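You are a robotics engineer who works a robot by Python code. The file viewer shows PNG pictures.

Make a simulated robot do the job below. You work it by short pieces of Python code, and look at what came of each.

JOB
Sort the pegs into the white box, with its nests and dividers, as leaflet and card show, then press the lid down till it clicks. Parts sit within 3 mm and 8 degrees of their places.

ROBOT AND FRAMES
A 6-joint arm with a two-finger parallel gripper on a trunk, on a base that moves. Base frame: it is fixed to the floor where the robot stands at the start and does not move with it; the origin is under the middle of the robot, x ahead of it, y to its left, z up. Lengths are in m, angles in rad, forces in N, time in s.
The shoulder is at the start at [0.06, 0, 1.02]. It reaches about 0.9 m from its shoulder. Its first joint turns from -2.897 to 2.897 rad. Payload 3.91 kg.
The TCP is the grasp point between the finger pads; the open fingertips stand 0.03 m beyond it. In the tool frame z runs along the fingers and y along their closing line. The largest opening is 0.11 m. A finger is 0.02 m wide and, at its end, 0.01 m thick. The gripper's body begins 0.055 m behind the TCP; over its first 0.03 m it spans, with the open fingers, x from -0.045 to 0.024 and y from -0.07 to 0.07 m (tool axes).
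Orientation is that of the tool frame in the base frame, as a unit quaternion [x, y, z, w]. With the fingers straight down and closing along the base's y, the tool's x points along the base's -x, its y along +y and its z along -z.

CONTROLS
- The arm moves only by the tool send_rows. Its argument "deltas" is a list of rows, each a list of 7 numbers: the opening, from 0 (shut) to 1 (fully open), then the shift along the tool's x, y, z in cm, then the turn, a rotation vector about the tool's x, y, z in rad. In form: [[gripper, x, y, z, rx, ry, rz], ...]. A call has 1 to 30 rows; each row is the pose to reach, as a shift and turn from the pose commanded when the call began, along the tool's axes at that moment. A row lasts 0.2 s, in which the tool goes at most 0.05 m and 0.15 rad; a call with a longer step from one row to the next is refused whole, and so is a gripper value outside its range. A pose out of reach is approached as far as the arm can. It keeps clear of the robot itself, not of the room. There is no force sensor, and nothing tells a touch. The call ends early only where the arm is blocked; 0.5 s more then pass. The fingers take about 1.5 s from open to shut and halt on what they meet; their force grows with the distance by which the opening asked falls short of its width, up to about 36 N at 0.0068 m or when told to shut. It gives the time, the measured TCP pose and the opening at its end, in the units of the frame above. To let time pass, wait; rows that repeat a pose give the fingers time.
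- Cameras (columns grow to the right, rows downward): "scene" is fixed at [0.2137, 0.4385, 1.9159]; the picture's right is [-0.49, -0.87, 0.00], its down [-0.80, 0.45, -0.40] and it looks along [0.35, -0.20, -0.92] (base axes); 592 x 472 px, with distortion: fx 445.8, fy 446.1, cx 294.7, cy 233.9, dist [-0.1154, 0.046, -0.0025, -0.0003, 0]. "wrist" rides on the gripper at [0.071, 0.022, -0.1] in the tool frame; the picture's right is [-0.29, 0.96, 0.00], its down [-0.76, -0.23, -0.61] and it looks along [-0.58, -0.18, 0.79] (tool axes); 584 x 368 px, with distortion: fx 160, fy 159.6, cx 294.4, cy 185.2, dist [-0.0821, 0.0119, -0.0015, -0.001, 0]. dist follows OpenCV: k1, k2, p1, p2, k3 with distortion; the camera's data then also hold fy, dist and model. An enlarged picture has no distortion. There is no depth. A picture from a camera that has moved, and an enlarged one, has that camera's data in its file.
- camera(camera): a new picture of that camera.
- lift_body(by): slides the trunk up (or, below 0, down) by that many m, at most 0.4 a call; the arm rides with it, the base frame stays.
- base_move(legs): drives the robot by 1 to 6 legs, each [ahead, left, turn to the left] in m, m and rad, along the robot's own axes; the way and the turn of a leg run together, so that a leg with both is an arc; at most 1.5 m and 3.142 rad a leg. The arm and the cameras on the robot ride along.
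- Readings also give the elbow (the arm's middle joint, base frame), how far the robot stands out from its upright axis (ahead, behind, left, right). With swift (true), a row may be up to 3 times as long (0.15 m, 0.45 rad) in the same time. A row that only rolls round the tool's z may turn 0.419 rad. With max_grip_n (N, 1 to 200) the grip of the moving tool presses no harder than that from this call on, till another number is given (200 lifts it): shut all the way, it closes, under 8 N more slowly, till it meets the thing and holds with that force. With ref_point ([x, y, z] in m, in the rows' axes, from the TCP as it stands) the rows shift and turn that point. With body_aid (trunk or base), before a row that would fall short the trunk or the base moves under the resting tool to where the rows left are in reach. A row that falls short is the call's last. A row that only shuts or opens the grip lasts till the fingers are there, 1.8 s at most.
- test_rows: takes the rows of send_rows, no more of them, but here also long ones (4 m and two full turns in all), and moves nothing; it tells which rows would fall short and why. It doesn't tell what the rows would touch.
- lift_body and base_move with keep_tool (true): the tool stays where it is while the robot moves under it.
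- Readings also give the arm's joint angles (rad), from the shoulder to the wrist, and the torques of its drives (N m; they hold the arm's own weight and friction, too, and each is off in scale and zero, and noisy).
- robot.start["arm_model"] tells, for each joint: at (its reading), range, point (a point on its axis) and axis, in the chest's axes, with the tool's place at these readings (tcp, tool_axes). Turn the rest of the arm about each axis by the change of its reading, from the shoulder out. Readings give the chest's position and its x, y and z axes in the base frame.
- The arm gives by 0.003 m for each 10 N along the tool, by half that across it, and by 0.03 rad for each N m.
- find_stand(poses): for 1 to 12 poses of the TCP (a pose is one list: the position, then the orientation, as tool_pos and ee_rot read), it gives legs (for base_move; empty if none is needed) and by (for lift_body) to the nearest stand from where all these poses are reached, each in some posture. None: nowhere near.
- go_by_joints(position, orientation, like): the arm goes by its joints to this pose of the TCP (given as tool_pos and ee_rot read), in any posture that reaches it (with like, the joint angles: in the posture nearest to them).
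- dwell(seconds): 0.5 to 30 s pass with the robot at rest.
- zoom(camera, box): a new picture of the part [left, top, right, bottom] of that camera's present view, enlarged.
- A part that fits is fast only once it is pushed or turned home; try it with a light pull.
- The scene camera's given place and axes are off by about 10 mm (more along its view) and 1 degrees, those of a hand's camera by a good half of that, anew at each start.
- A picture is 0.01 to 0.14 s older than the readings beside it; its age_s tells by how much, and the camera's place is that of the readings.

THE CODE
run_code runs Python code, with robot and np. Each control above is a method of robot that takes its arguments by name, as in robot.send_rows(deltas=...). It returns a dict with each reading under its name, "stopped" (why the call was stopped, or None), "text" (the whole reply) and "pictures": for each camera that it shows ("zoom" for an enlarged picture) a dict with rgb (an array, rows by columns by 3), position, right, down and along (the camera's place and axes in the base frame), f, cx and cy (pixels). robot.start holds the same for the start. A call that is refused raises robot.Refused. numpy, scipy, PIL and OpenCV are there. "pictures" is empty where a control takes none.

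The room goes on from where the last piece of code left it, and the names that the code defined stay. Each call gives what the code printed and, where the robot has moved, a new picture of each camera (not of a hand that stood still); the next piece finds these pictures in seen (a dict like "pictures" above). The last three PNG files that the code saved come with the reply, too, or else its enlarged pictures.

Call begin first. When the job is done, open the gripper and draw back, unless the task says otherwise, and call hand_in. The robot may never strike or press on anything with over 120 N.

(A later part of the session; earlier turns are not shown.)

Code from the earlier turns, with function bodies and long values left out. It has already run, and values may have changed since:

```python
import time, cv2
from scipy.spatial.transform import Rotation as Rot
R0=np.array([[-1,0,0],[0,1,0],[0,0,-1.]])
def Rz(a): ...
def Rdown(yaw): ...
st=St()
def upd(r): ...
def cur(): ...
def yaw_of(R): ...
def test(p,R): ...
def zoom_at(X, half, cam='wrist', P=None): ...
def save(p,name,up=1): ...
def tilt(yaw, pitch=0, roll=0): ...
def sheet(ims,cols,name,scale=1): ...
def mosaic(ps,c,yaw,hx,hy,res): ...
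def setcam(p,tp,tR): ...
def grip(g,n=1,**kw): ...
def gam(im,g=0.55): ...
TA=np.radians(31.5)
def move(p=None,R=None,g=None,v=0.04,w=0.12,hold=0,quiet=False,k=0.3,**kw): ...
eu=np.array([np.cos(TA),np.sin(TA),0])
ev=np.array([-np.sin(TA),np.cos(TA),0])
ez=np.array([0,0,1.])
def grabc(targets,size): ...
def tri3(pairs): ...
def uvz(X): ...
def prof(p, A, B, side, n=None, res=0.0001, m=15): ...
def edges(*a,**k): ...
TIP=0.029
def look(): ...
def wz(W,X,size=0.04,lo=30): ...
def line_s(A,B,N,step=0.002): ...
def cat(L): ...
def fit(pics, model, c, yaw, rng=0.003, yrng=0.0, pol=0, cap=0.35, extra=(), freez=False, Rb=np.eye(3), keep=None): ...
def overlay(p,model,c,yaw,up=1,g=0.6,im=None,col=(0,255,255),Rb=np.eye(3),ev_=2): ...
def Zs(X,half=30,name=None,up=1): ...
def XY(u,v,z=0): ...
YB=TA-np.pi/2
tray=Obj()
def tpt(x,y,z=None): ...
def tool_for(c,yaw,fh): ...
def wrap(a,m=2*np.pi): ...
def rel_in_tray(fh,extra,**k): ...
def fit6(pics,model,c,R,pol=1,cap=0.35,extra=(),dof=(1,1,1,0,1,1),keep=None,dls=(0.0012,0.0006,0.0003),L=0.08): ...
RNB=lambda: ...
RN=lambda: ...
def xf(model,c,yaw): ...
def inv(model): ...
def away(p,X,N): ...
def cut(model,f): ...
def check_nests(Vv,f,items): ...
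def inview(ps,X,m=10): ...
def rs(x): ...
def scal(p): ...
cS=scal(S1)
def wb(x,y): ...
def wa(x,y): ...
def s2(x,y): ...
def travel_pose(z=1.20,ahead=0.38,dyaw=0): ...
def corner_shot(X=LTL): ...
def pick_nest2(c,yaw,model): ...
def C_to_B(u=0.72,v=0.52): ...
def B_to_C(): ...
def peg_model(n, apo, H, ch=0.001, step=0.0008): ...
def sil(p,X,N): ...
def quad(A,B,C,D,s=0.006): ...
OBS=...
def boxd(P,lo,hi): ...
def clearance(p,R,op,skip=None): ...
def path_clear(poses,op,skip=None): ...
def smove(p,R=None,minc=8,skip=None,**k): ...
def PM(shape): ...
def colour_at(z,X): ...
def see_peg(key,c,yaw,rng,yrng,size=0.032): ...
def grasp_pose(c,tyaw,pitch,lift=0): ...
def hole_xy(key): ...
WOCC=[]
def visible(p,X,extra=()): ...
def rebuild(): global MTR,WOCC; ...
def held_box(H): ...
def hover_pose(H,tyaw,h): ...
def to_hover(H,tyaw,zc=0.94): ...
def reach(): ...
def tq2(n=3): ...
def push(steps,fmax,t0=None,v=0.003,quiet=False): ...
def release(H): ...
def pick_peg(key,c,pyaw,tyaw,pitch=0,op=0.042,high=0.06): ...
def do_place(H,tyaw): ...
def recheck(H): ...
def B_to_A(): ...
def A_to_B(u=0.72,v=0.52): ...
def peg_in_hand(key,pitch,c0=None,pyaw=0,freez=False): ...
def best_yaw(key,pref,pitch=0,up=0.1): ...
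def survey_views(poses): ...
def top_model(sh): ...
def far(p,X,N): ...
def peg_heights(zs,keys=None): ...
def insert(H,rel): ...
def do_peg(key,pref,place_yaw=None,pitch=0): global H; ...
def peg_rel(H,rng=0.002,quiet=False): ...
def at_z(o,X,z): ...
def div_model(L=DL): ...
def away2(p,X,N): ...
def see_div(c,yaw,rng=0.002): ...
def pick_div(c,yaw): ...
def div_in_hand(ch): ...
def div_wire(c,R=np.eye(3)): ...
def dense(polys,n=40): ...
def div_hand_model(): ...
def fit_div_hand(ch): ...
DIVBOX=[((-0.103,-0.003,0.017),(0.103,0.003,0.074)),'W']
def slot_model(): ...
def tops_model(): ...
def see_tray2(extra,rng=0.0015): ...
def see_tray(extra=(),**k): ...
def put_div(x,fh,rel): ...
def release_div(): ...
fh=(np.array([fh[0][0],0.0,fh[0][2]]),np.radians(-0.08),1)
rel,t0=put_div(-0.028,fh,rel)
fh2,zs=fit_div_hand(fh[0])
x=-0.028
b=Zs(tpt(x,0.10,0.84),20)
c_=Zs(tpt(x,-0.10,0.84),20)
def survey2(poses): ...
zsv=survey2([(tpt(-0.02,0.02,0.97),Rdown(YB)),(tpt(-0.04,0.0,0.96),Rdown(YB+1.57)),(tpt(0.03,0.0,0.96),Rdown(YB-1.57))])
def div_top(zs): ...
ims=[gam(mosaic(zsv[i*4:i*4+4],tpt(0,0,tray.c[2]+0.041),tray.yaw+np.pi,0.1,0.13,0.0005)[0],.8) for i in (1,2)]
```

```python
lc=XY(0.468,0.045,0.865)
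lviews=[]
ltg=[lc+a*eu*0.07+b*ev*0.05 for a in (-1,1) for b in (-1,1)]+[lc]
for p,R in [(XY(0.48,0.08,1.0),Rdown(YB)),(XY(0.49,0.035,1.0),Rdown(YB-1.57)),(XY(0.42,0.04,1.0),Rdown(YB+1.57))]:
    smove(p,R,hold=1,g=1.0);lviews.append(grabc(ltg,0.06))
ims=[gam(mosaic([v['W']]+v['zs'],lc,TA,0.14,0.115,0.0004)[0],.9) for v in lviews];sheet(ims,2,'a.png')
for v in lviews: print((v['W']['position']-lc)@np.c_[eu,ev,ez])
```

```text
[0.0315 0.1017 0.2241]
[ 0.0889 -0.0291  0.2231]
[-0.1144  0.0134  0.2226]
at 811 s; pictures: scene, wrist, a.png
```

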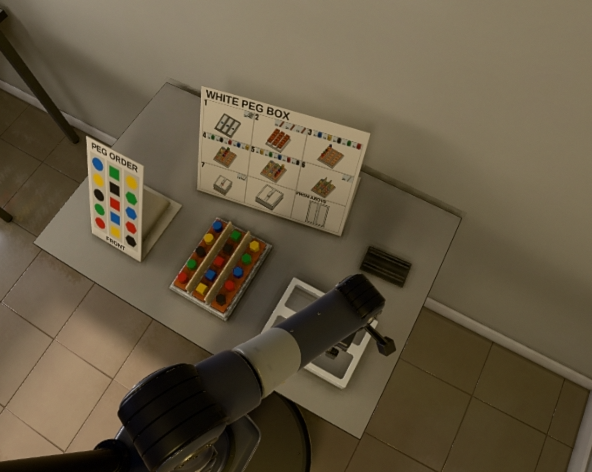

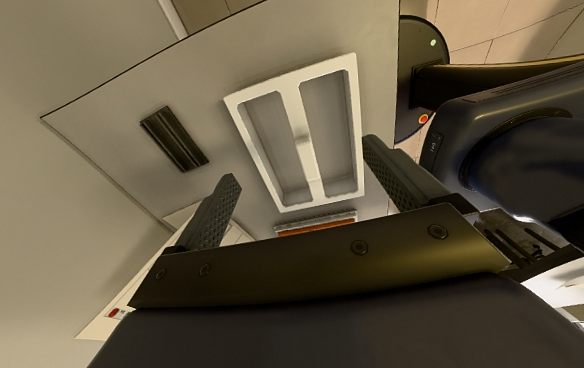

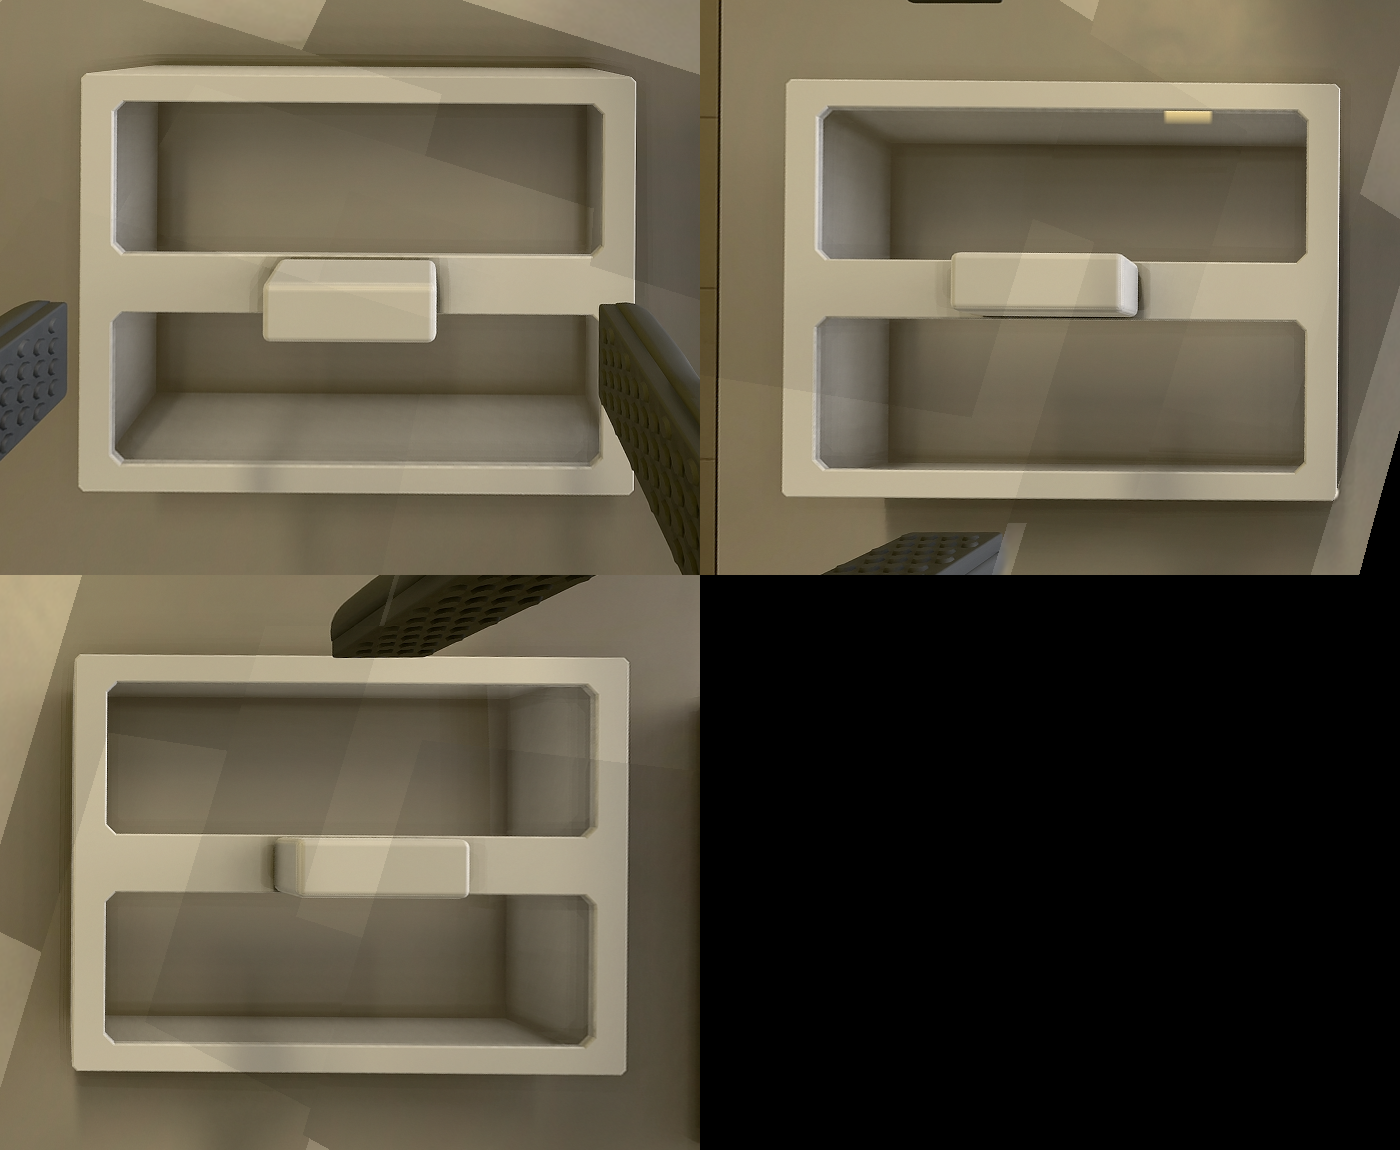

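```python
_,to3=mosaic([lviews[0]['W']],lc,TA,0.14,0.115,0.0004)
O=[v['W']['position'] for v in lviews];OFF=[(0,0),(700,0),(0,575)]
def t3(pts): return tri3([(O[i],to3(p[0]-OFF[i][0],p[1]-OFF[i][1])) for i,p in enumerate(pts) if p])
res={}
for nm,pts in [('c -u +v',[(80.5,73),(785.5,79),(75,654)]),('c +u +v',[(636.5,76),(1340,84),(629.5,658)]),('c -u -v',[(78,491),(782,496),(72,1071)]),('c +u -v',[(634,495),(1337,501),(626.5,1075)]),
               ('handle +u -v',[(436,342),(1120,310),(469,898)]),('handle -u -v',[(263,341),(951,308),(297,897)]),('handle +u +v',[(436,282),(1121,253),(470,839)]),
               ('inner foot -u -v',[(156,393),None,None]),]:
    if sum(p is not None for p in pts)>1:
        X,e=t3(pts);res[nm]=X;print(nm,uvz(X),round(e*1000,1))
for i,p in [(0,(156,393)),(0,(587,396)),(1,(890,144)),(2,(510,699)),(2,(507,1019))]:
    print('inner foot',uvz(at_z(O[i],to3(p[0]-OFF[i][0],p[1]-OFF[i][1]),0.8024)))
for i,p in [(0,(145,66)),(0,(590,69))]:
    print('outer foot',uvz(at_z(O[i],to3(p[0]-OFF[i][0],p[1]-OFF[i][1]),0.8024)))
```

```text
c -u +v [0.3582 0.1301 0.8606] 0.5
c +u +v [0.5849 0.1286 0.86  ] 0.5
c -u -v [ 0.3571 -0.04    0.8609] 0.4
c +u -v [ 0.5835 -0.042   0.8604] 0.2
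handle +u -v [0.5018 0.0336 0.8845] 0.6
handle -u -v [0.4392 0.034  0.8841] 0.9
handle +u +v [0.5021 0.055  0.884 ] 0.5
inner foot [ 0.3602 -0.0376  0.8024]
inner foot [ 0.5807 -0.0392  0.8024]
inner foot [0.3613 0.1264 0.8024]
inner foot [0.5824 0.1248 0.8024]
inner foot [ 0.5809 -0.0392  0.8024]
outer foot [0.3545 0.1297 0.8024]
outer foot [0.5823 0.1281 0.8024]
at 811 s; pictures: none, as the robot has not moved
```

```python
lc=XY(0.4709,0.0442,0.8605);lyaw=TA-np.radians(0.42);ld=np.array([np.cos(lyaw),np.sin(lyaw),0]);ln=np.cross(ez,ld)
def best_edges(v,c,d,lo,hi,side):
    for z in v['zs']:
        _,_,ok=prof(z,c+d*lo,c+d*hi,side)
        if ok.all(): return [e for e in edges(z,c,d,lo,hi,side,5)]
for i,v in enumerate(lviews):
    print('view',i,((v['W']['position']-lc)@np.c_[ld,ln,ez]).round(3))
    for s in (-1,1):
        print(' x',s,best_edges(v,lc+ln*0.045,ld*s,0.094,0.118,ln*0.01),' y',s,best_edges(v,lc+ld*0.065,ln*s,0.068,0.09,ld*0.01),best_edges(v,lc+ld*0.065,ln*s,0.007,0.016,ld*0.01))
```

```text
view 0 [0.028 0.103 0.229]
 x -1 [(99.1, 22), (100.3, 11), (101.4, -10), (113.8, -21)]  y -1 [(72.0, 11), (73.6, 9), (74.9, -5), (85.1, -22)] [(11.7, -21)]
 x 1 [(99.3, 12), (100.3, 5), (112.2, 18), (112.7, -53)]  y 1 [(74.1, 21), (84.6, 5), (88.9, -27)] [(11.2, 5), (12.2, -9), (13.1, -18)]
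view 1 [ 0.086 -0.028  0.228]
 x -1 [(97.9, 20), (99.6, 11), (100.9, -9), (113.2, -17)]  y -1 [(70.7, 6), (73.5, 21), (74.3, -7), (84.9, -27)] [(11.1, -15)]
 x 1 [(99.6, 31), (100.6, 7), (112.6, 25), (113.1, -69)]  y 1 [(72.9, 6), (73.7, -12), (74.7, 14), (85.3, -25)] [(11.5, 10), (12.2, -33)]
view 2 [-0.117  0.013  0.227]
 x -1 [(100.1, 61), (100.7, -18), (112.6, -7), (113.4, -9), (114.2, -24)]  y -1 [(74.0, 16), (74.8, -7), (85.4, -22)] [(12.1, -16)]
 x 1 [(97.0, 8), (100.6, 5), (111.9, 9), (112.7, -29)]  y 1 [(73.7, 11), (74.2, 14), (84.3, 6), (84.9, -40)] [(11.0, 8), (11.7, -39)]
at 811 s; pictures: none, as the robot has not moved
```

```python
def lid_model():
    L=[]
    for s in (-1,1):
        L.append(line_s([-0.108,s*0.0852,0],[0.108,s*0.0852,0],[0,s,0],0.003))
        L.append(line_s([s*0.1132,-0.08,0],[s*0.1132,0.08,0],[s,0,0],0.002))
        L.append(line_s([-0.092,s*0.074,0],[0.092,s*0.074,0],[0,-s,0],0.003))
        for t in (-1,1):
            L.append(line_s([t*0.045,s*0.0117,0],[t*0.092,s*0.0117,0],[0,s,0],0.003))
            L.append(line_s([s*0.100,t*0.019,0],[s*0.100,t*0.067,0],[-s,0,0],0.0015))
    return cat(L)
MLID=lid_model();LTOP=0.8605
def lid_targets(c,yaw): return [c+Rz(yaw)@[a*0.065,b*0.05,0] for a in (-1,1) for b in (-1,1)]
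def see_lid(c,yaw,rng=0.002):
    V=grabc(lid_targets(c,yaw),0.055)
    f=fit(V['zs'],MLID,c,yaw,rng=rng,yrng=0.01,pol=-1,keep=away2,freez=True);print('  lid',uvz(f[0]),np.degrees(f[1]-TA).round(2),round(f[2],2),f[3]);return f,V
OBS.pop('lid',None)
move([lc[0],lc[1],0.95],Rdown(lyaw),g=0.33,v=0.025,hold=1)
f,V=see_lid(lc,lyaw,0.003);assert f[2]>0.6
move([f[0][0],f[0][1],0.8843+TIP+0.005],Rdown(f[1]),v=0.015,hold=1)
f,V=see_lid(f[0],f[1]);assert f[2]>0.6
move([f[0][0],f[0][1],LTOP+TIP+0.006],Rdown(f[1]),v=0.008,hold=1,k=0)
f,V=see_lid(f[0],f[1]);e=f[0]-V['W']['tp'];e[2]=0;print(e*1000)
if np.linalg.norm(e)>0.001: move(st.cp+e*0.7,k=0,hold=1,quiet=True)
r=grip(0.0,2,max_grip_n=200);print('opening',r['opening'])
t0=tq2();move(st.cp+ez*0.02,v=0.005,k=0,hold=1);print('weight N',-(tq2()-t0)/reach())
def lid_in_hand(c0,R0_=np.eye(3),pol=-1):
    W=look();Rw=W['tR']@R0.T
    zs=[setcam(wz(W,W['tp']+Rw@(c0+np.array(d)),0.045),np.zeros(3),R0) for d in ([-0.075,-0.05,0],[-0.045,0.055,0],[0.03,-0.06,0],[0.03,0.06,0])]
    c,R,s=fit6(zs,MLID,c0,R0_,pol=pol,keep=away2,dof=(1,1,1,1,1,1))
    print('  lid in hand',(c*1000).round(1),np.degrees(Rot.from_matrix(R).as_rotvec()).round(2),round(s,2));return c,R,s,zs
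cL,RL,s_,zs=lid_in_hand(np.array([0,0,-0.035]))
sheet([overlay(z,MLID,cL,0,Rb=RL,ev_=1,g=.9) for z in zs],2,'a.png',0.9)
```

```text
pos [0.3774 0.2828 0.9498] err mm [-1.  -0.9 -0.2] mrad [ 1.  4. -0.] open 0.0367
  lid [0.4698 0.0435 0.8606] -0.36 0.94 305
pos [0.3776 0.284  0.9192] err mm [-0.2  1.4  0.9] mrad [-1. -2. -3.] open 0.0367
  lid [0.4711 0.0442 0.8603] -0.46 0.9 225
pos [0.3778 0.2839 0.8953] err mm [-0.8  0.  -0.2] mrad [-1. -2. -1.] open 0.0367
  lid [0.47   0.045  0.8604] -0.43 0.86 202
[-0.8352 -0.8614  0.    ]
opening 0.0214
pos [0.3801 0.2828 0.9142] err mm [ 2.1 -0.5 -1.3] mrad [-1. -2. -1.] open 0.0214
weight N 1.067129743763378
  lid in hand [ -0.   -0.1 -34.8] [ 0.32 -0.08  0.05] 0.85
at 819 s; pictures: scene, wrist, a.png
```

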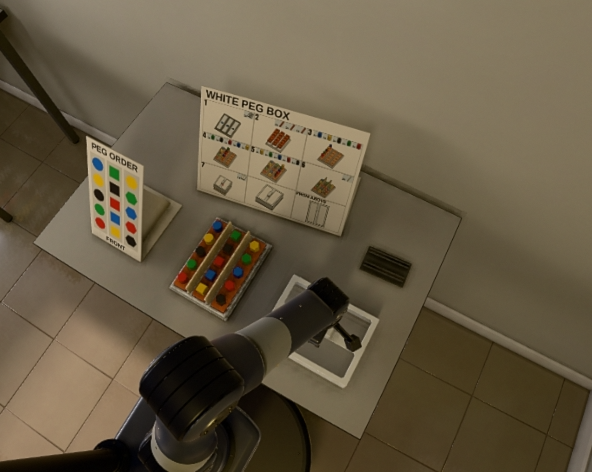

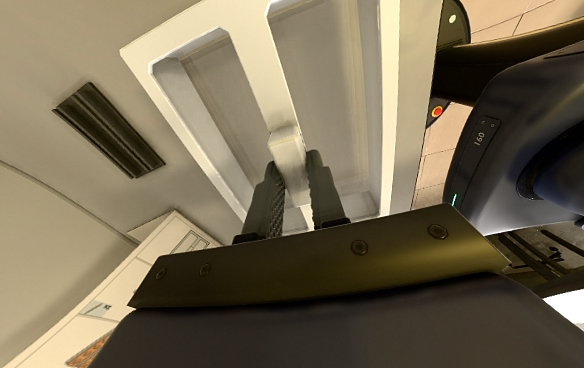

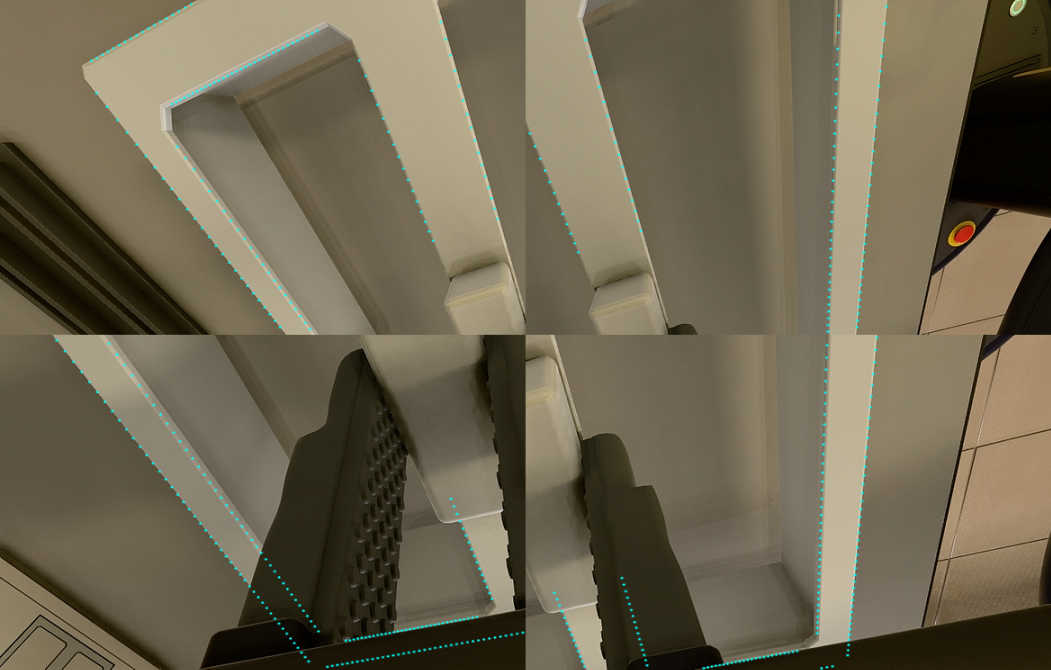

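```python
move([st.cp[0],st.cp[1],0.985],v=0.015,k=0,quiet=True)
move(XY(0.53,0.03,0.985),Rdown(tray.yaw-np.pi/2),v=0.02,w=0.09)
cL,RL,s_,zs=lid_in_hand(cL,RL)
fh=(cL,yaw_of(RL@R0),s_)
zt_=-cL[2]
LIDBOX=[((-0.114,-0.0125,zt_-0.001),(0.114,0.0125,zt_+0.004)),((-0.032,-0.012,zt_-0.025),(0.032,0.012,zt_))]
for s in (-1,1):
    LIDBOX+=[((-0.114,min(s*0.073,s*0.086),zt_-0.001),(0.114,max(s*0.073,s*0.086),zt_+0.004)),((min(s*0.099,s*0.114),-0.086,zt_-0.001),(max(s*0.099,s*0.114),0.086,zt_+0.004)),
             ((-0.114,min(s*0.082,s*0.086),zt_),(0.114,max(s*0.082,s*0.086),zt_+0.058)),((min(s*0.110,s*0.114),-0.086,zt_),(max(s*0.110,s*0.114),0.086,zt_+0.058))]
DIVW=[((0.025,-0.103,-0.01),(0.031,0.103,0.042)),((-0.031,-0.103,-0.01),(-0.025,0.103,0.042))]
def tray_pegs(extra,rng=0.002):
    global WOCC
    V=grabc([tpt(a*0.05,b*0.055,0.85) for a in(-1,1) for b in (-1,1)],0.05);keepW=WOCC;WOCC=DIVW
    try: g=fit(V['zs'],tops_model(),tray.c,tray.yaw,rng=rng,yrng=0.006,pol=0,cap=0.3,keep=far,extra=list(extra)+['W'],freez=True)
    finally: WOCC=keepW
    return g,V
def lid_rel():
    g,V=tray_pegs(LIDBOX);W=V['W'];Rw=W['tR']@R0.T
    bot=W['tp']+Rw@(cL+RL@[0,0,-0.058]);rel=(bot-g[0])@Rz(g[1]);RR=Rz(g[1]-np.pi/2).T@Rw@RL
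    rv=Rz(g[1]-np.pi/2)@Rot.from_matrix(RR).as_rotvec()
    print('  lid foot in tray axes',(rel*1000).round(1),'rot about u,v,z mrad',(uvz(rv)*1000).round(0),'| tray',uvz(g[0]),np.degrees(g[1]).round(2),round(g[2],2),g[3])
    return rel,rv,g,V
p,R=tool_for(tpt(0,-0.0004,0.885+0.058),tray.yaw-np.pi/2,fh)
move(p,R,v=0.025,hold=1)
rel,rv,g,V=lid_rel()
sheet([overlay(z,tops_model(),g[0],g[1],ev_=1,g=.9) for z in V['zs']],2,'a.png',0.9)
```

```text
pos [0.4372 0.3038 0.9852] err mm [1.  1.3 0.2] mrad [-3.  2.  1.] open 0.0214
  lid in hand [ -0.3  -0.2 -34.6] [ 0.47 -0.04  0.05] 0.82
pos [0.6501 0.4098 0.9784] err mm [-1.3 -1.3  0.8] mrad [-4.  0.  4.] open 0.0214
  lid foot in tray axes [-2.  -0.2 62.6] rot about u,v,z mrad [-4. -6.  0.] | tray [0.7703 0.0096 0.8233] 31.41 0.56 160
at 828 s; pictures: scene, wrist, a.png
```

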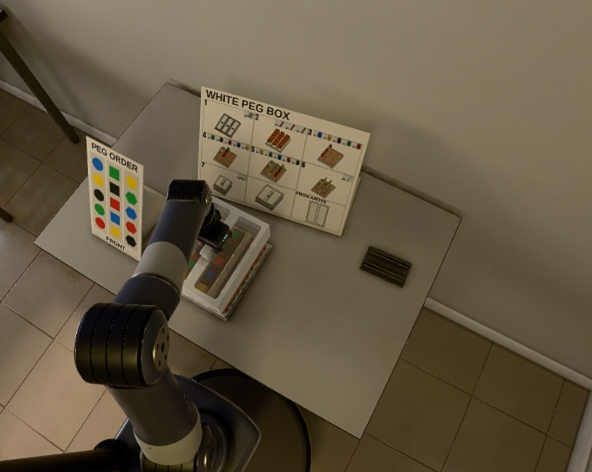

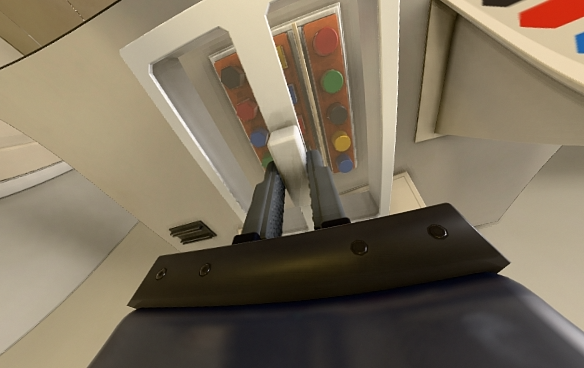

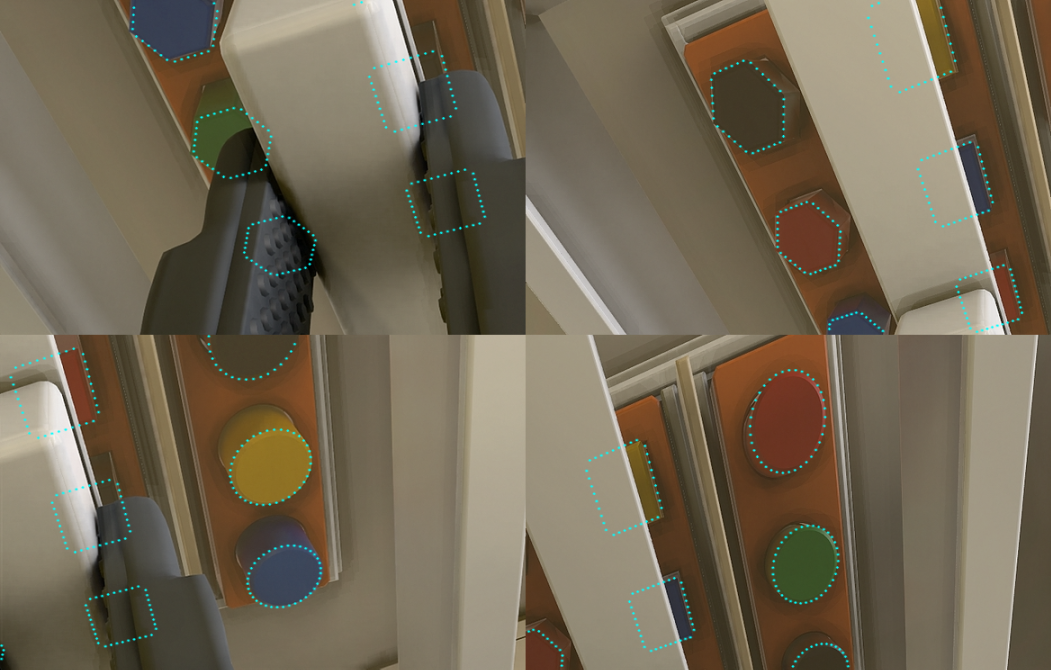

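```python
RL=Rot.from_rotvec(np.radians([0.15,-0.05,0.05])).as_matrix()
def lid_correct(rel,rv,dz=0,gain=0.85):
    e=Rz(tray.yaw)@np.array([-rel[0],-0.0004-rel[1],0])*gain
    dR=Rot.from_rotvec(-rv*0.6*(np.abs(rv)>0.004)).as_matrix();foot=np.array([0,0,-0.093])
    move(st.cp+e+ez*dz+foot-dR@foot,dR@st.cR,k=0,hold=1,quiet=True,v=0.008)
rel,rv,g,V=lid_rel()
lid_correct(rel,rv,-(rel[2]-0.02))
rel,rv,g,V=lid_rel()
lid_correct(rel,rv,-(rel[2]-0.004))
for i in range(4):
    rel,rv,g,V=lid_rel()
    if abs(rel[0])<0.0006 and abs(rel[1]+0.0004)<0.0006 and np.abs(rv).max()<0.006: break
    if i<3: lid_correct(rel,rv)
W=V['W'];a=wz(W,tpt(-0.075,0.10,0.823),0.022);b=wz(W,tpt(0.078,0.06,0.823),0.025)
sheet([gam(a['rgb'],.8),gam(b['rgb'],.8),Zs(tpt(-0.08,0.11,0.82),16)['rgb'],Zs(tpt(-0.08,-0.11,0.82),16)['rgb']],2,'a.png')
```

```text
lid foot in tray axes [-2.3 -0.3 62.4] rot about u,v,z mrad [-4. -1. -1.] | tray [0.7703 0.0096 0.8236] 31.47 0.56 160
  lid foot in tray axes [ 1.  -0.1 20.5] rot about u,v,z mrad [-4.  0.  0.] | tray [0.7709 0.0093 0.8238] 31.43 0.48 146
  lid foot in tray axes [-0.3 -1.5  3. ] rot about u,v,z mrad [-4. -0.  3.] | tray [0.7708 0.01   0.8237] 31.31 0.49 150
  lid foot in tray axes [ 0.  -0.5  3.5] rot about u,v,z mrad [-3. -1.  0.] | tray [0.7706 0.0102 0.8228] 31.47 0.48 150
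at 831 s; pictures: scene, wrist, a.png
```

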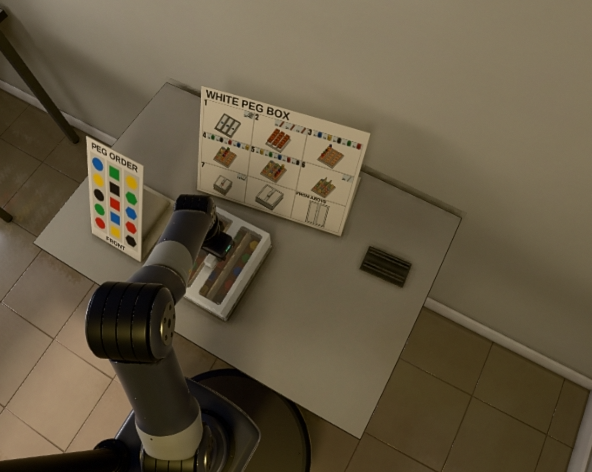

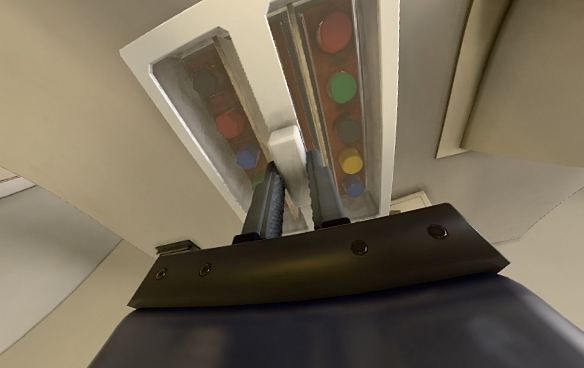

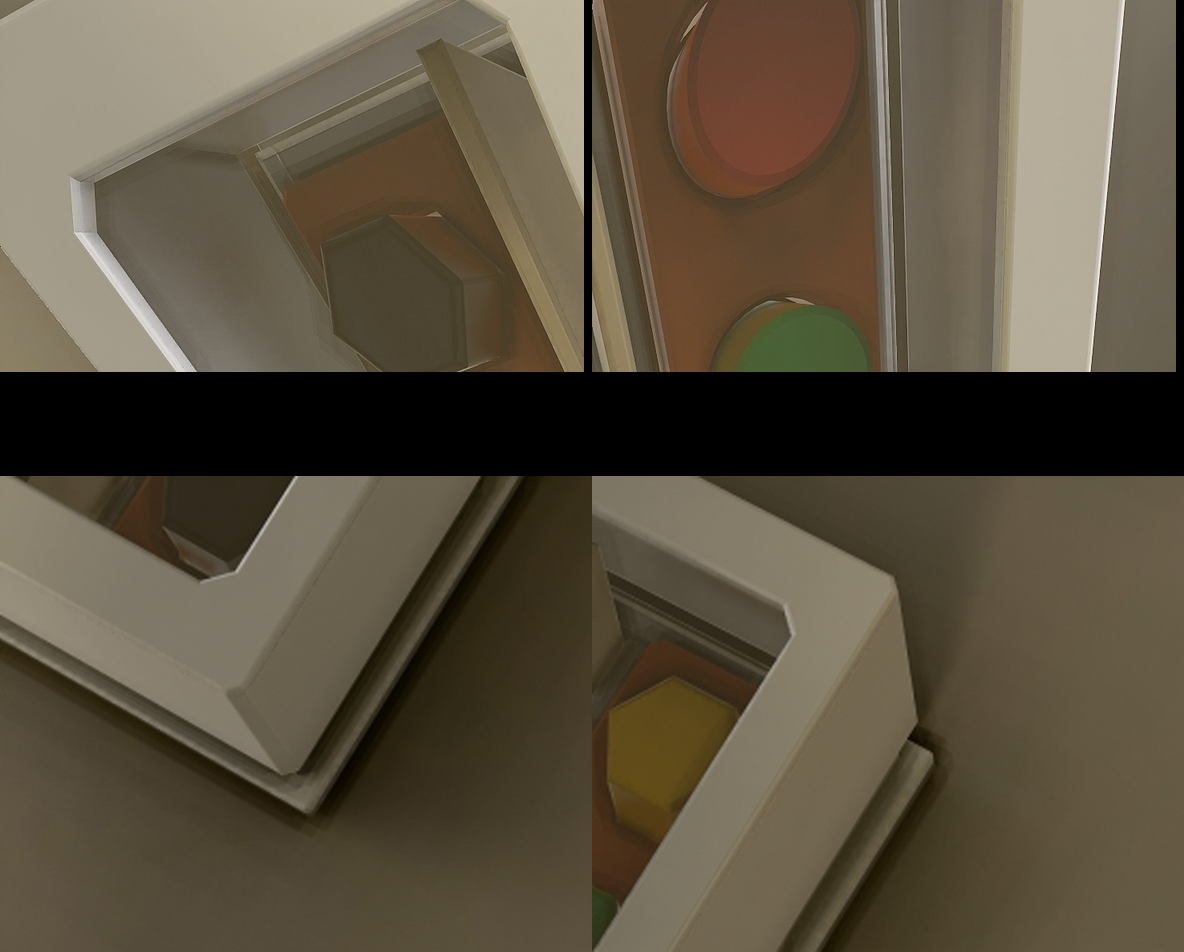

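```python
h=rel[2]
F,t0=push([h,h+0.002,h+0.004,h+0.006,h+0.008,h+0.010,h+0.012,h+0.014],8)
rel,rv,g,V=lid_rel()
c2,R2,s_,zs=lid_in_hand(cL,RL,pol=0)
sheet([Zs(tpt(-0.08,0.11,0.82),16)['rgb'],Zs(tpt(-0.08,-0.11,0.82),16)['rgb']],2,'a.png')
```

```text
cmd:went/force 4:4.3/1N 6:6.3/2N 8:9.7/0N 10:9.9/0N 12:13.0/-0N 14:14.3/1N 16:14.9/-1N 18:15.0/3N
  lid foot in tray axes [ -0.6   0.2 -11.4] rot about u,v,z mrad [ 0. -2. -2.] | tray [0.7711 0.0101 0.8234] 31.5 0.51 152
  lid in hand [ -0.   -0.1 -34.7] [ 0.21 -0.15 -0.06] 0.88
at 838 s; pictures: scene, wrist, a.png
```

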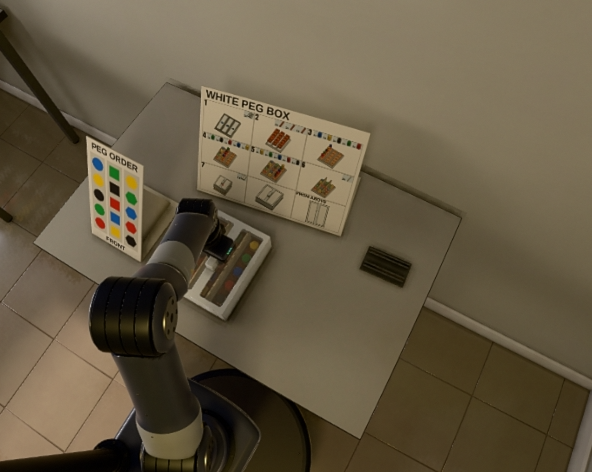

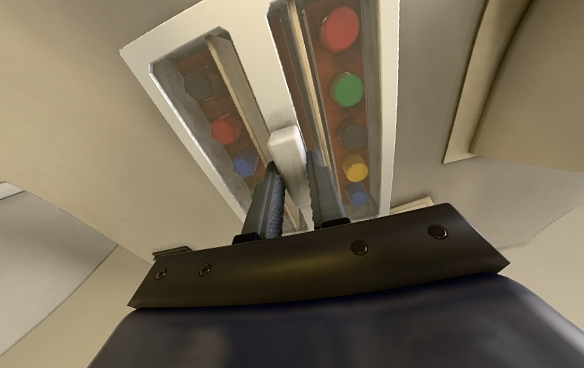

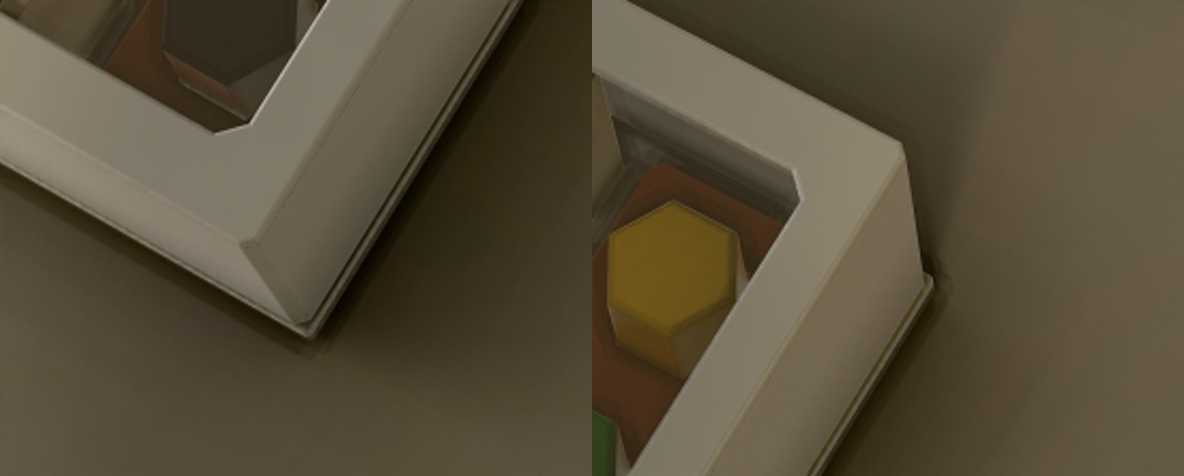

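```python
zc0=cur()[0][2]
for i in range(8):
    r=move(st.cp-ez*0.0015,k=0,v=0.0015,hold=2,quiet=True)
    F=(r['joint torques'][1]-t0)/reach()
    print('cmd lag %.1f z %.4f went %.1f F %.0f'%((cur()[0][2]-st.cp[2])*1000,cur()[0][2],(zc0-cur()[0][2])*1000,F),r['tool_pos'],r['opening'])
    if F>32: break
c2,R2,s_,zs=lid_in_hand(cL,RL,pol=0)
rel,rv,g,V=lid_rel()
sheet([Zs(tpt(-0.08,0.11,0.82),16)['rgb'],Zs(tpt(-0.08,-0.11,0.82),16)['rgb']],2,'a.png')
```

```text
cmd lag 4.8 z 0.9047 went 0.0 F 8 [0.6517, 0.4113, 0.9047] 0.0214
cmd lag 6.3 z 0.9047 went 0.0 F 11 [0.6517, 0.4113, 0.9047] 0.0214
cmd lag 7.8 z 0.9047 went 0.0 F 15 [0.6517, 0.4113, 0.9047] 0.0214
cmd lag 9.3 z 0.9047 went 0.0 F 17 [0.6517, 0.4113, 0.9047] 0.0214
cmd lag 10.8 z 0.9047 went 0.0 F 23 [0.6517, 0.4113, 0.9047] 0.0214
cmd lag 12.2 z 0.9046 went 0.1 F 26 [0.6517, 0.4113, 0.9046] 0.0214
cmd lag 13.7 z 0.9046 went 0.1 F 30 [0.6517, 0.4113, 0.9046] 0.0214
cmd lag 15.2 z 0.9046 went 0.1 F 34 [0.6517, 0.4114, 0.9046] 0.0214
  lid in hand [  0.   -0.2 -34.5] [ 0.15  0.2  -0.06] 0.87
  lid foot in tray axes [ -0.3  -0.2 -11.5] rot about u,v,z mrad [-7. -5. -1.] | tray [0.7705 0.0101 0.8237] 31.41 0.52 152
at 843 s; pictures: scene, wrist, a.png
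```

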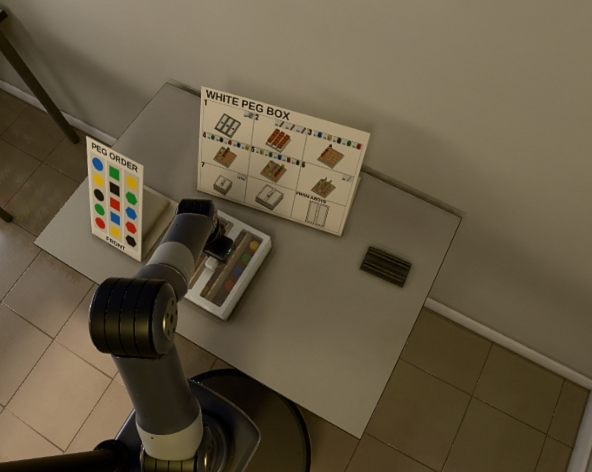

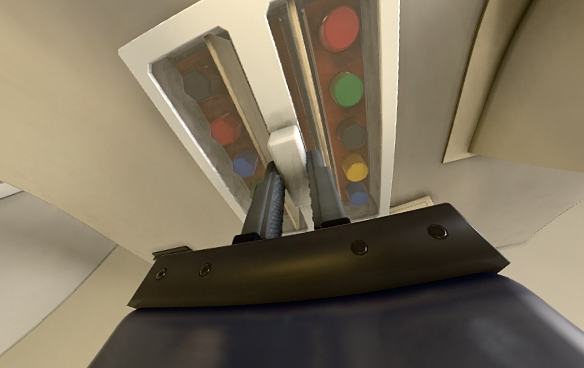

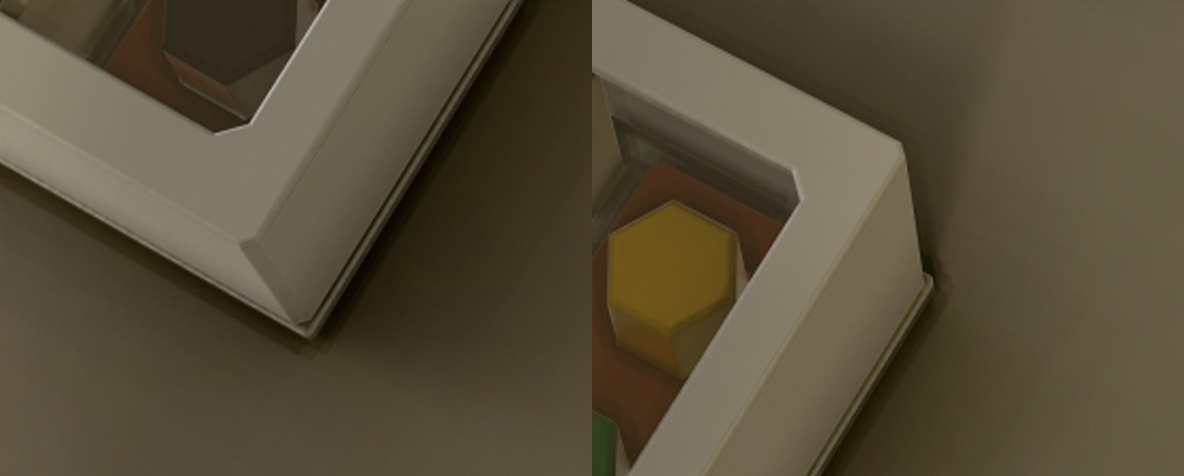

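```python
zm=cur()[0][2]
move([st.cp[0],st.cp[1],zm-0.002],k=0,v=0.003,hold=1,quiet=True)
Wr=look();ref=wz(Wr,tpt(0.056,0.06,0.853),0.04)
ims=[Zs(tpt(-0.08,0.11,0.82),16)['rgb']]
for i in range(5):
    r=move(st.cp+ez*0.0015,k=0,v=0.0015,hold=2,quiet=True)
    F=(tq2()-t0)/reach()
    print('cmd %.1f rose %.1f F %.1f'%((st.cp[2]-zm)*1000,(cur()[0][2]-zm)*1000,F))
    if F<-9 or cur()[0][2]-zm>0.003: break
rel,rv,g,V=lid_rel()
ims.append(Zs(tpt(-0.08,0.11,0.82),16)['rgb']);sheet(ims,2,'a.png')
```

```text
cmd -0.5 rose 0.0 F 1.4
cmd 1.0 rose 0.0 F -3.3
cmd 2.5 rose 0.0 F -6.6
cmd 4.0 rose 4.2 F -2.1
  lid foot in tray axes [ 0.   0.5 -7.7] rot about u,v,z mrad [ 1. -4.  1.] | tray [0.7704 0.0102 0.8236] 31.4 0.5 152
at 851 s; pictures: scene, wrist, a.png
```

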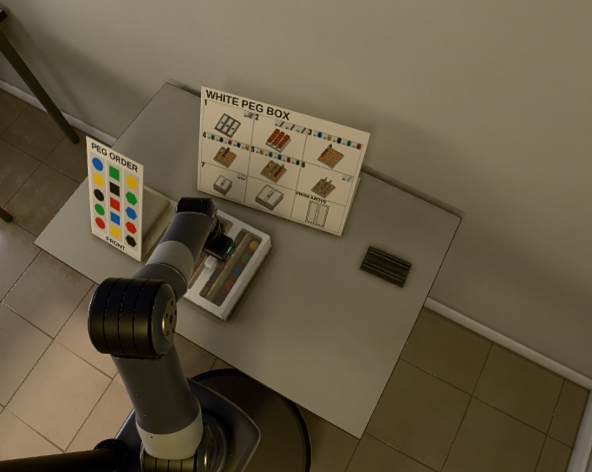

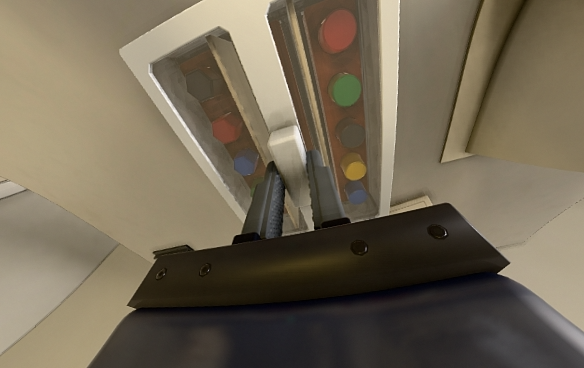

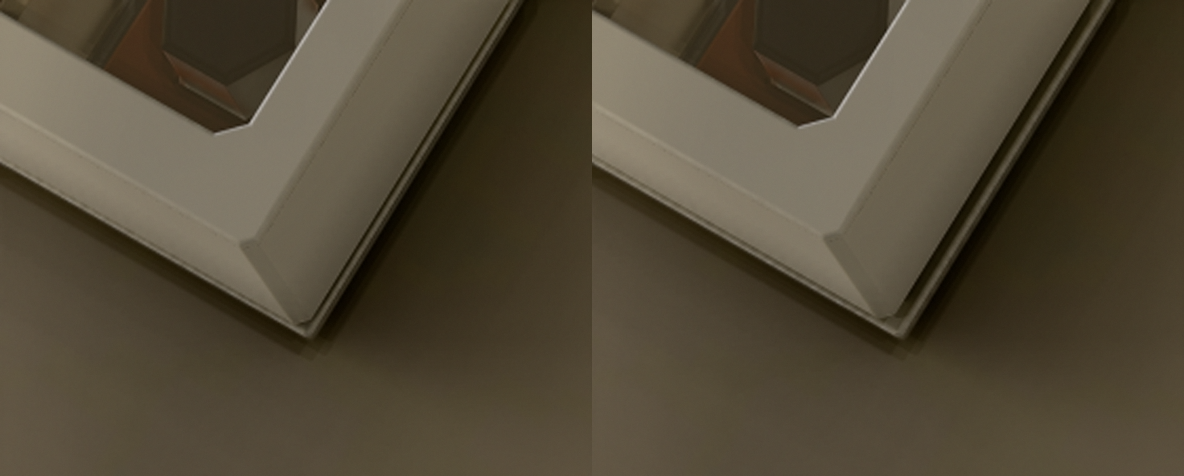

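```python
def ramp(zs_,zm,stop=None,n=2):
    log=[]
    for dz in zs_:
        move([st.cp[0],st.cp[1],zm+dz/1000],k=0,v=0.0015,hold=1,quiet=True)
        F=(tq2(n)-t0)/reach();d=(cur()[0][2]-zm)*1000;log.append('%.1f:%.1f/%.1fN'%(dz,d,F))
        if stop and stop(d,F): break
    print(' '.join(log))
ramp([2,1,0,-1,-1.5,-2,-2.5,-3],zm,stop=lambda d,F:F>2.5)
z1=cur()[0][2];c1=(st.cp[2]-zm)*1000
ramp(list(np.arange(c1+0.5,5,0.5)),zm,stop=lambda d,F:d-(z1-zm)*1000>1.2)
```

```text
2.0:1.6/-0.6N 1.0:0.1/-1.3N 0.0:0.1/-0.3N -1.0:-0.4/1.0N -1.5:-0.9/0.8N -2.0:-0.9/1.9N -2.5:-0.9/4.3N
-2.0:-0.9/2.6N -1.5:-0.9/2.1N -1.0:-0.9/0.6N -0.5:-0.9/0.5N 0.0:-0.8/0.8N 0.5:-0.2/-2.1N 1.0:-0.1/-1.2N 1.5:0.5/-1.3N
at 866 s; pictures: scene, wrist
```

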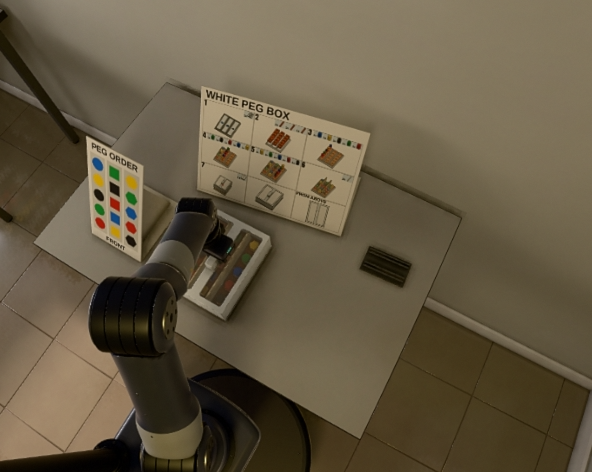

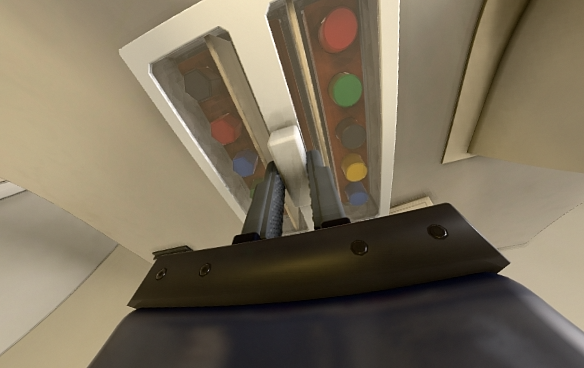

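```python
ramp([0,-1.5,-3,-5,-7,-9,-11,-13,-15,-16.5],zm,stop=lambda d,F:F>36)
upd(robot.dwell(seconds=1.0));zs_=cur()[0][2]
ramp([-12,-8,-4,-2,-1,0,0.5,1,1.5,2.0],zm,stop=lambda d,F:F<-4.2 or d-(zs_-zm)*1000>0.6,n=3)
print('seat z',zs_,'now',cur()[0][2])
```

```text
0.0:0.9/-1.5N -1.5:-0.9/1.1N -3.0:-1.0/3.1N -5.0:-1.1/8.0N -7.0:-1.1/12.9N -9.0:-1.1/17.4N -11.0:-1.1/21.6N -13.0:-1.1/26.5N -15.0:-1.1/31.1N -16.5:-1.2/35.4N
-12.0:-1.2/23.3N -8.0:-1.2/15.3N -4.0:-1.2/6.3N -2.0:-1.1/1.6N -1.0:-1.0/-0.3N 0.0:-0.4/-1.7N
seat z 0.9034 now 0.9042
at 889 s; pictures: scene, wrist
```

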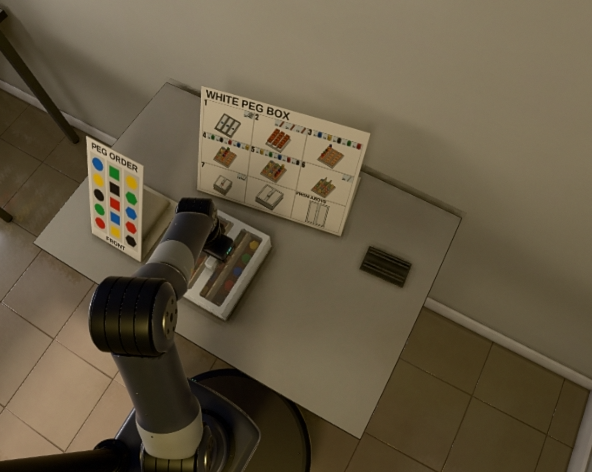

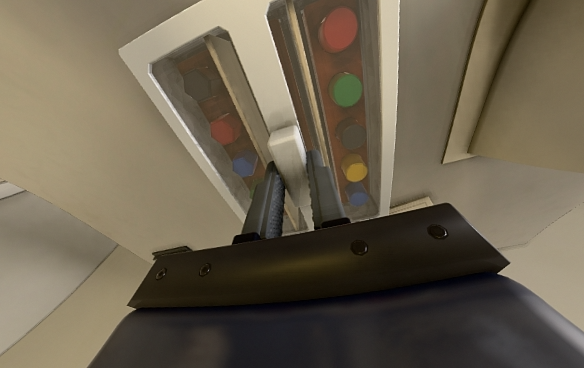

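```python
def lid_patch():
    z=zoom_at(tpt(-0.075,0.10,0.86),16,'scene',cS);return z['rgb'].astype(np.float32).mean(2)
def shift(a,b,box):
    l,t,r,bt=box;A=cv2.GaussianBlur(a[t:bt,l:r],(0,0),1.5);B=cv2.GaussianBlur(b[t:bt,l:r],(0,0),1.5)
    w=np.eye(2,3,dtype=np.float32);cc,w=cv2.findTransformECC(A,B,w,cv2.MOTION_TRANSLATION,(3,100,1e-6));return w[:,2].round(2)
pa=lid_patch();save(np.clip(pa*1.5,0,255).astype(np.uint8),'a.png')
BOX=(230,215,400,340)
log=[]
for dz in (0.5,1.0,1.5,2.0):
    move([st.cp[0],st.cp[1],zm+dz/1000],k=0,v=0.0015,hold=1,quiet=True)
    F=(tq2(3)-t0)/reach();pb=lid_patch();sh_=shift(pa,pb,BOX)
    print(dz,'read %.1f F %.1f'%((cur()[0][2]-zm)*1000,F),'lid px',sh_)
    if F<-4.3 or np.linalg.norm(sh_)>2.5: break
```

```text
0.5 read 0.7 F -1.8 lid px [-0.44  0.24]
1.0 read 0.7 F -1.8 lid px [-0.6   0.31]
1.5 read 1.6 F -1.8 lid px [-1.79  0.59]
2.0 read 1.6 F -1.2 lid px [-1.88  0.59]
at 895 s; pictures: scene, wrist, a.png
```

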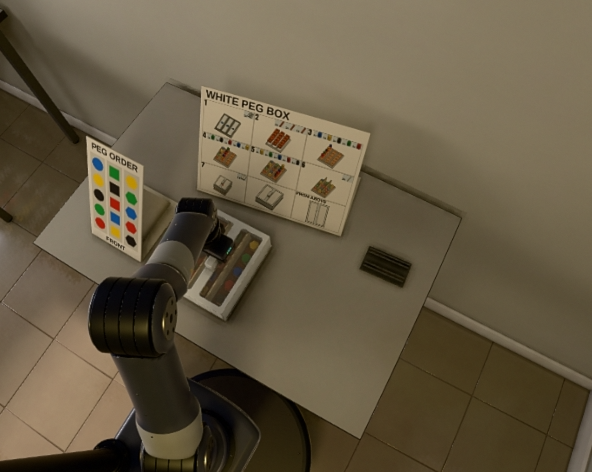

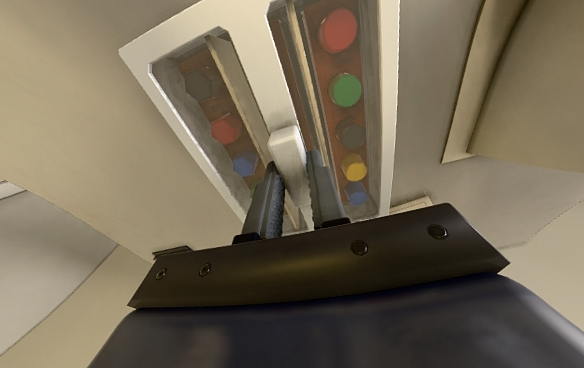

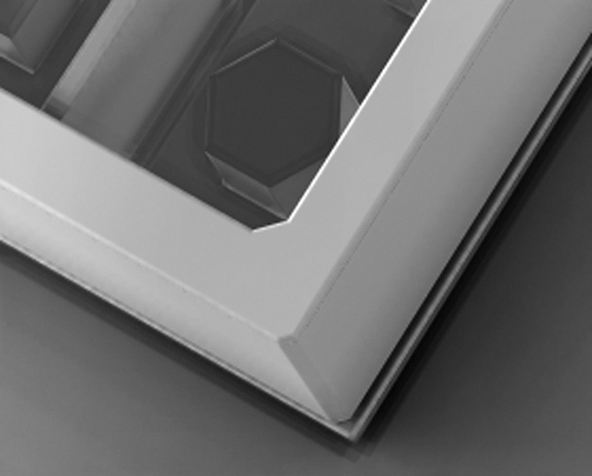

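```python
ramp([0,-1.5,-2.5],zm)
move([st.cp[0],st.cp[1],zm-0.001],k=0,quiet=True)
grip(0.30,2)
move(st.cp+ez*0.05,v=0.01,k=0,quiet=True)
move(tpt(-0.005,0.03,0.99),Rdown(tray.yaw-np.pi/2),g=1.0,hold=1)
def lid_vs_tray():
    fl,V=see_lid(tpt(0,0,0.8695),tray.yaw-np.pi/2)
    global WOCC
    keepW=WOCC;zt=fl[0][2]-tray.c[2]
    WOCC=DIVW+[((-.0125,-.114,zt-.004),(.0125,.114,zt+.001)),((-.012,-.032,zt),(.012,.032,zt+.025))]
    for s in (-1,1): WOCC+=[((min(s*.073,s*.086),-.114,zt-.004),(max(s*.073,s*.086),.114,zt+.001)),((-.086,min(s*.099,s*.114),zt-.004),(.086,max(s*.099,s*.114),zt+.001))]
    try: g=fit(V['zs'],tops_model(),tray.c,tray.yaw,rng=0.002,yrng=0.006,pol=0,cap=0.3,keep=far,extra=['W'],freez=True)
    finally: WOCC=keepW
    print('  lid top in tray axes',((fl[0]-g[0])@Rz(g[1])*1000).round(1),'yaw',np.degrees(wrap(fl[1]-g[1]+np.pi/2)).round(2),'tray',uvz(g[0]),round(g[2],2),g[3]);return fl,g,V
lid_vs_tray()
move(XY(0.58,0.01,0.99),Rdown(YB+1.57),v=0.03)
pS,RS=XY(0.60,0.01,0.865),tilt(YB+1.57,-0.8)
move(XY(0.59,0.01,0.96),RS,v=0.03)
print(test(pS,RS)['text']);move(pS,RS,v=0.02,hold=1)
W=look();print(uvz(W['position']))
seam=[wz(W,tpt(-0.085,y,0.812),0.016) for y in (-0.105,0,0.105)]
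sheet([gam(z['rgb'],.7) for z in seam],3,'a.png',0.85)
```

```text
0.0:1.0/-0.9N -1.5:-0.9/-0.1N -2.5:-1.0/3.2N
pos [0.6327 0.4348 0.9907] err mm [1.7 0.2 0.7] mrad [ 3. -4. -2.] open 0.1064
  lid [0.7704 0.0102 0.8702] -90.2 0.92 520
  lid top in tray axes [ 1.1 -0.5 46.1] yaw -0.17 tray [0.7693 0.0107 0.8241] 0.5 193
pos [0.4895 0.3119 0.99  ] err mm [0.2 0.3 0. ] mrad [-1.  2.  2.] open 0.1098
pos [0.4969 0.3167 0.9602] err mm [-0.9 -0.1  0.2] mrad [ 1. -2. -4.] open 0.1098
every row is in reach
pos [0.5059 0.3206 0.8648] err mm [-0.5 -1.4 -0.2] mrad [ 1.  0. -5.] open 0.1098
[0.4896 0.0297 0.8796]
at 909 s; pictures: scene, wrist, a.png
```

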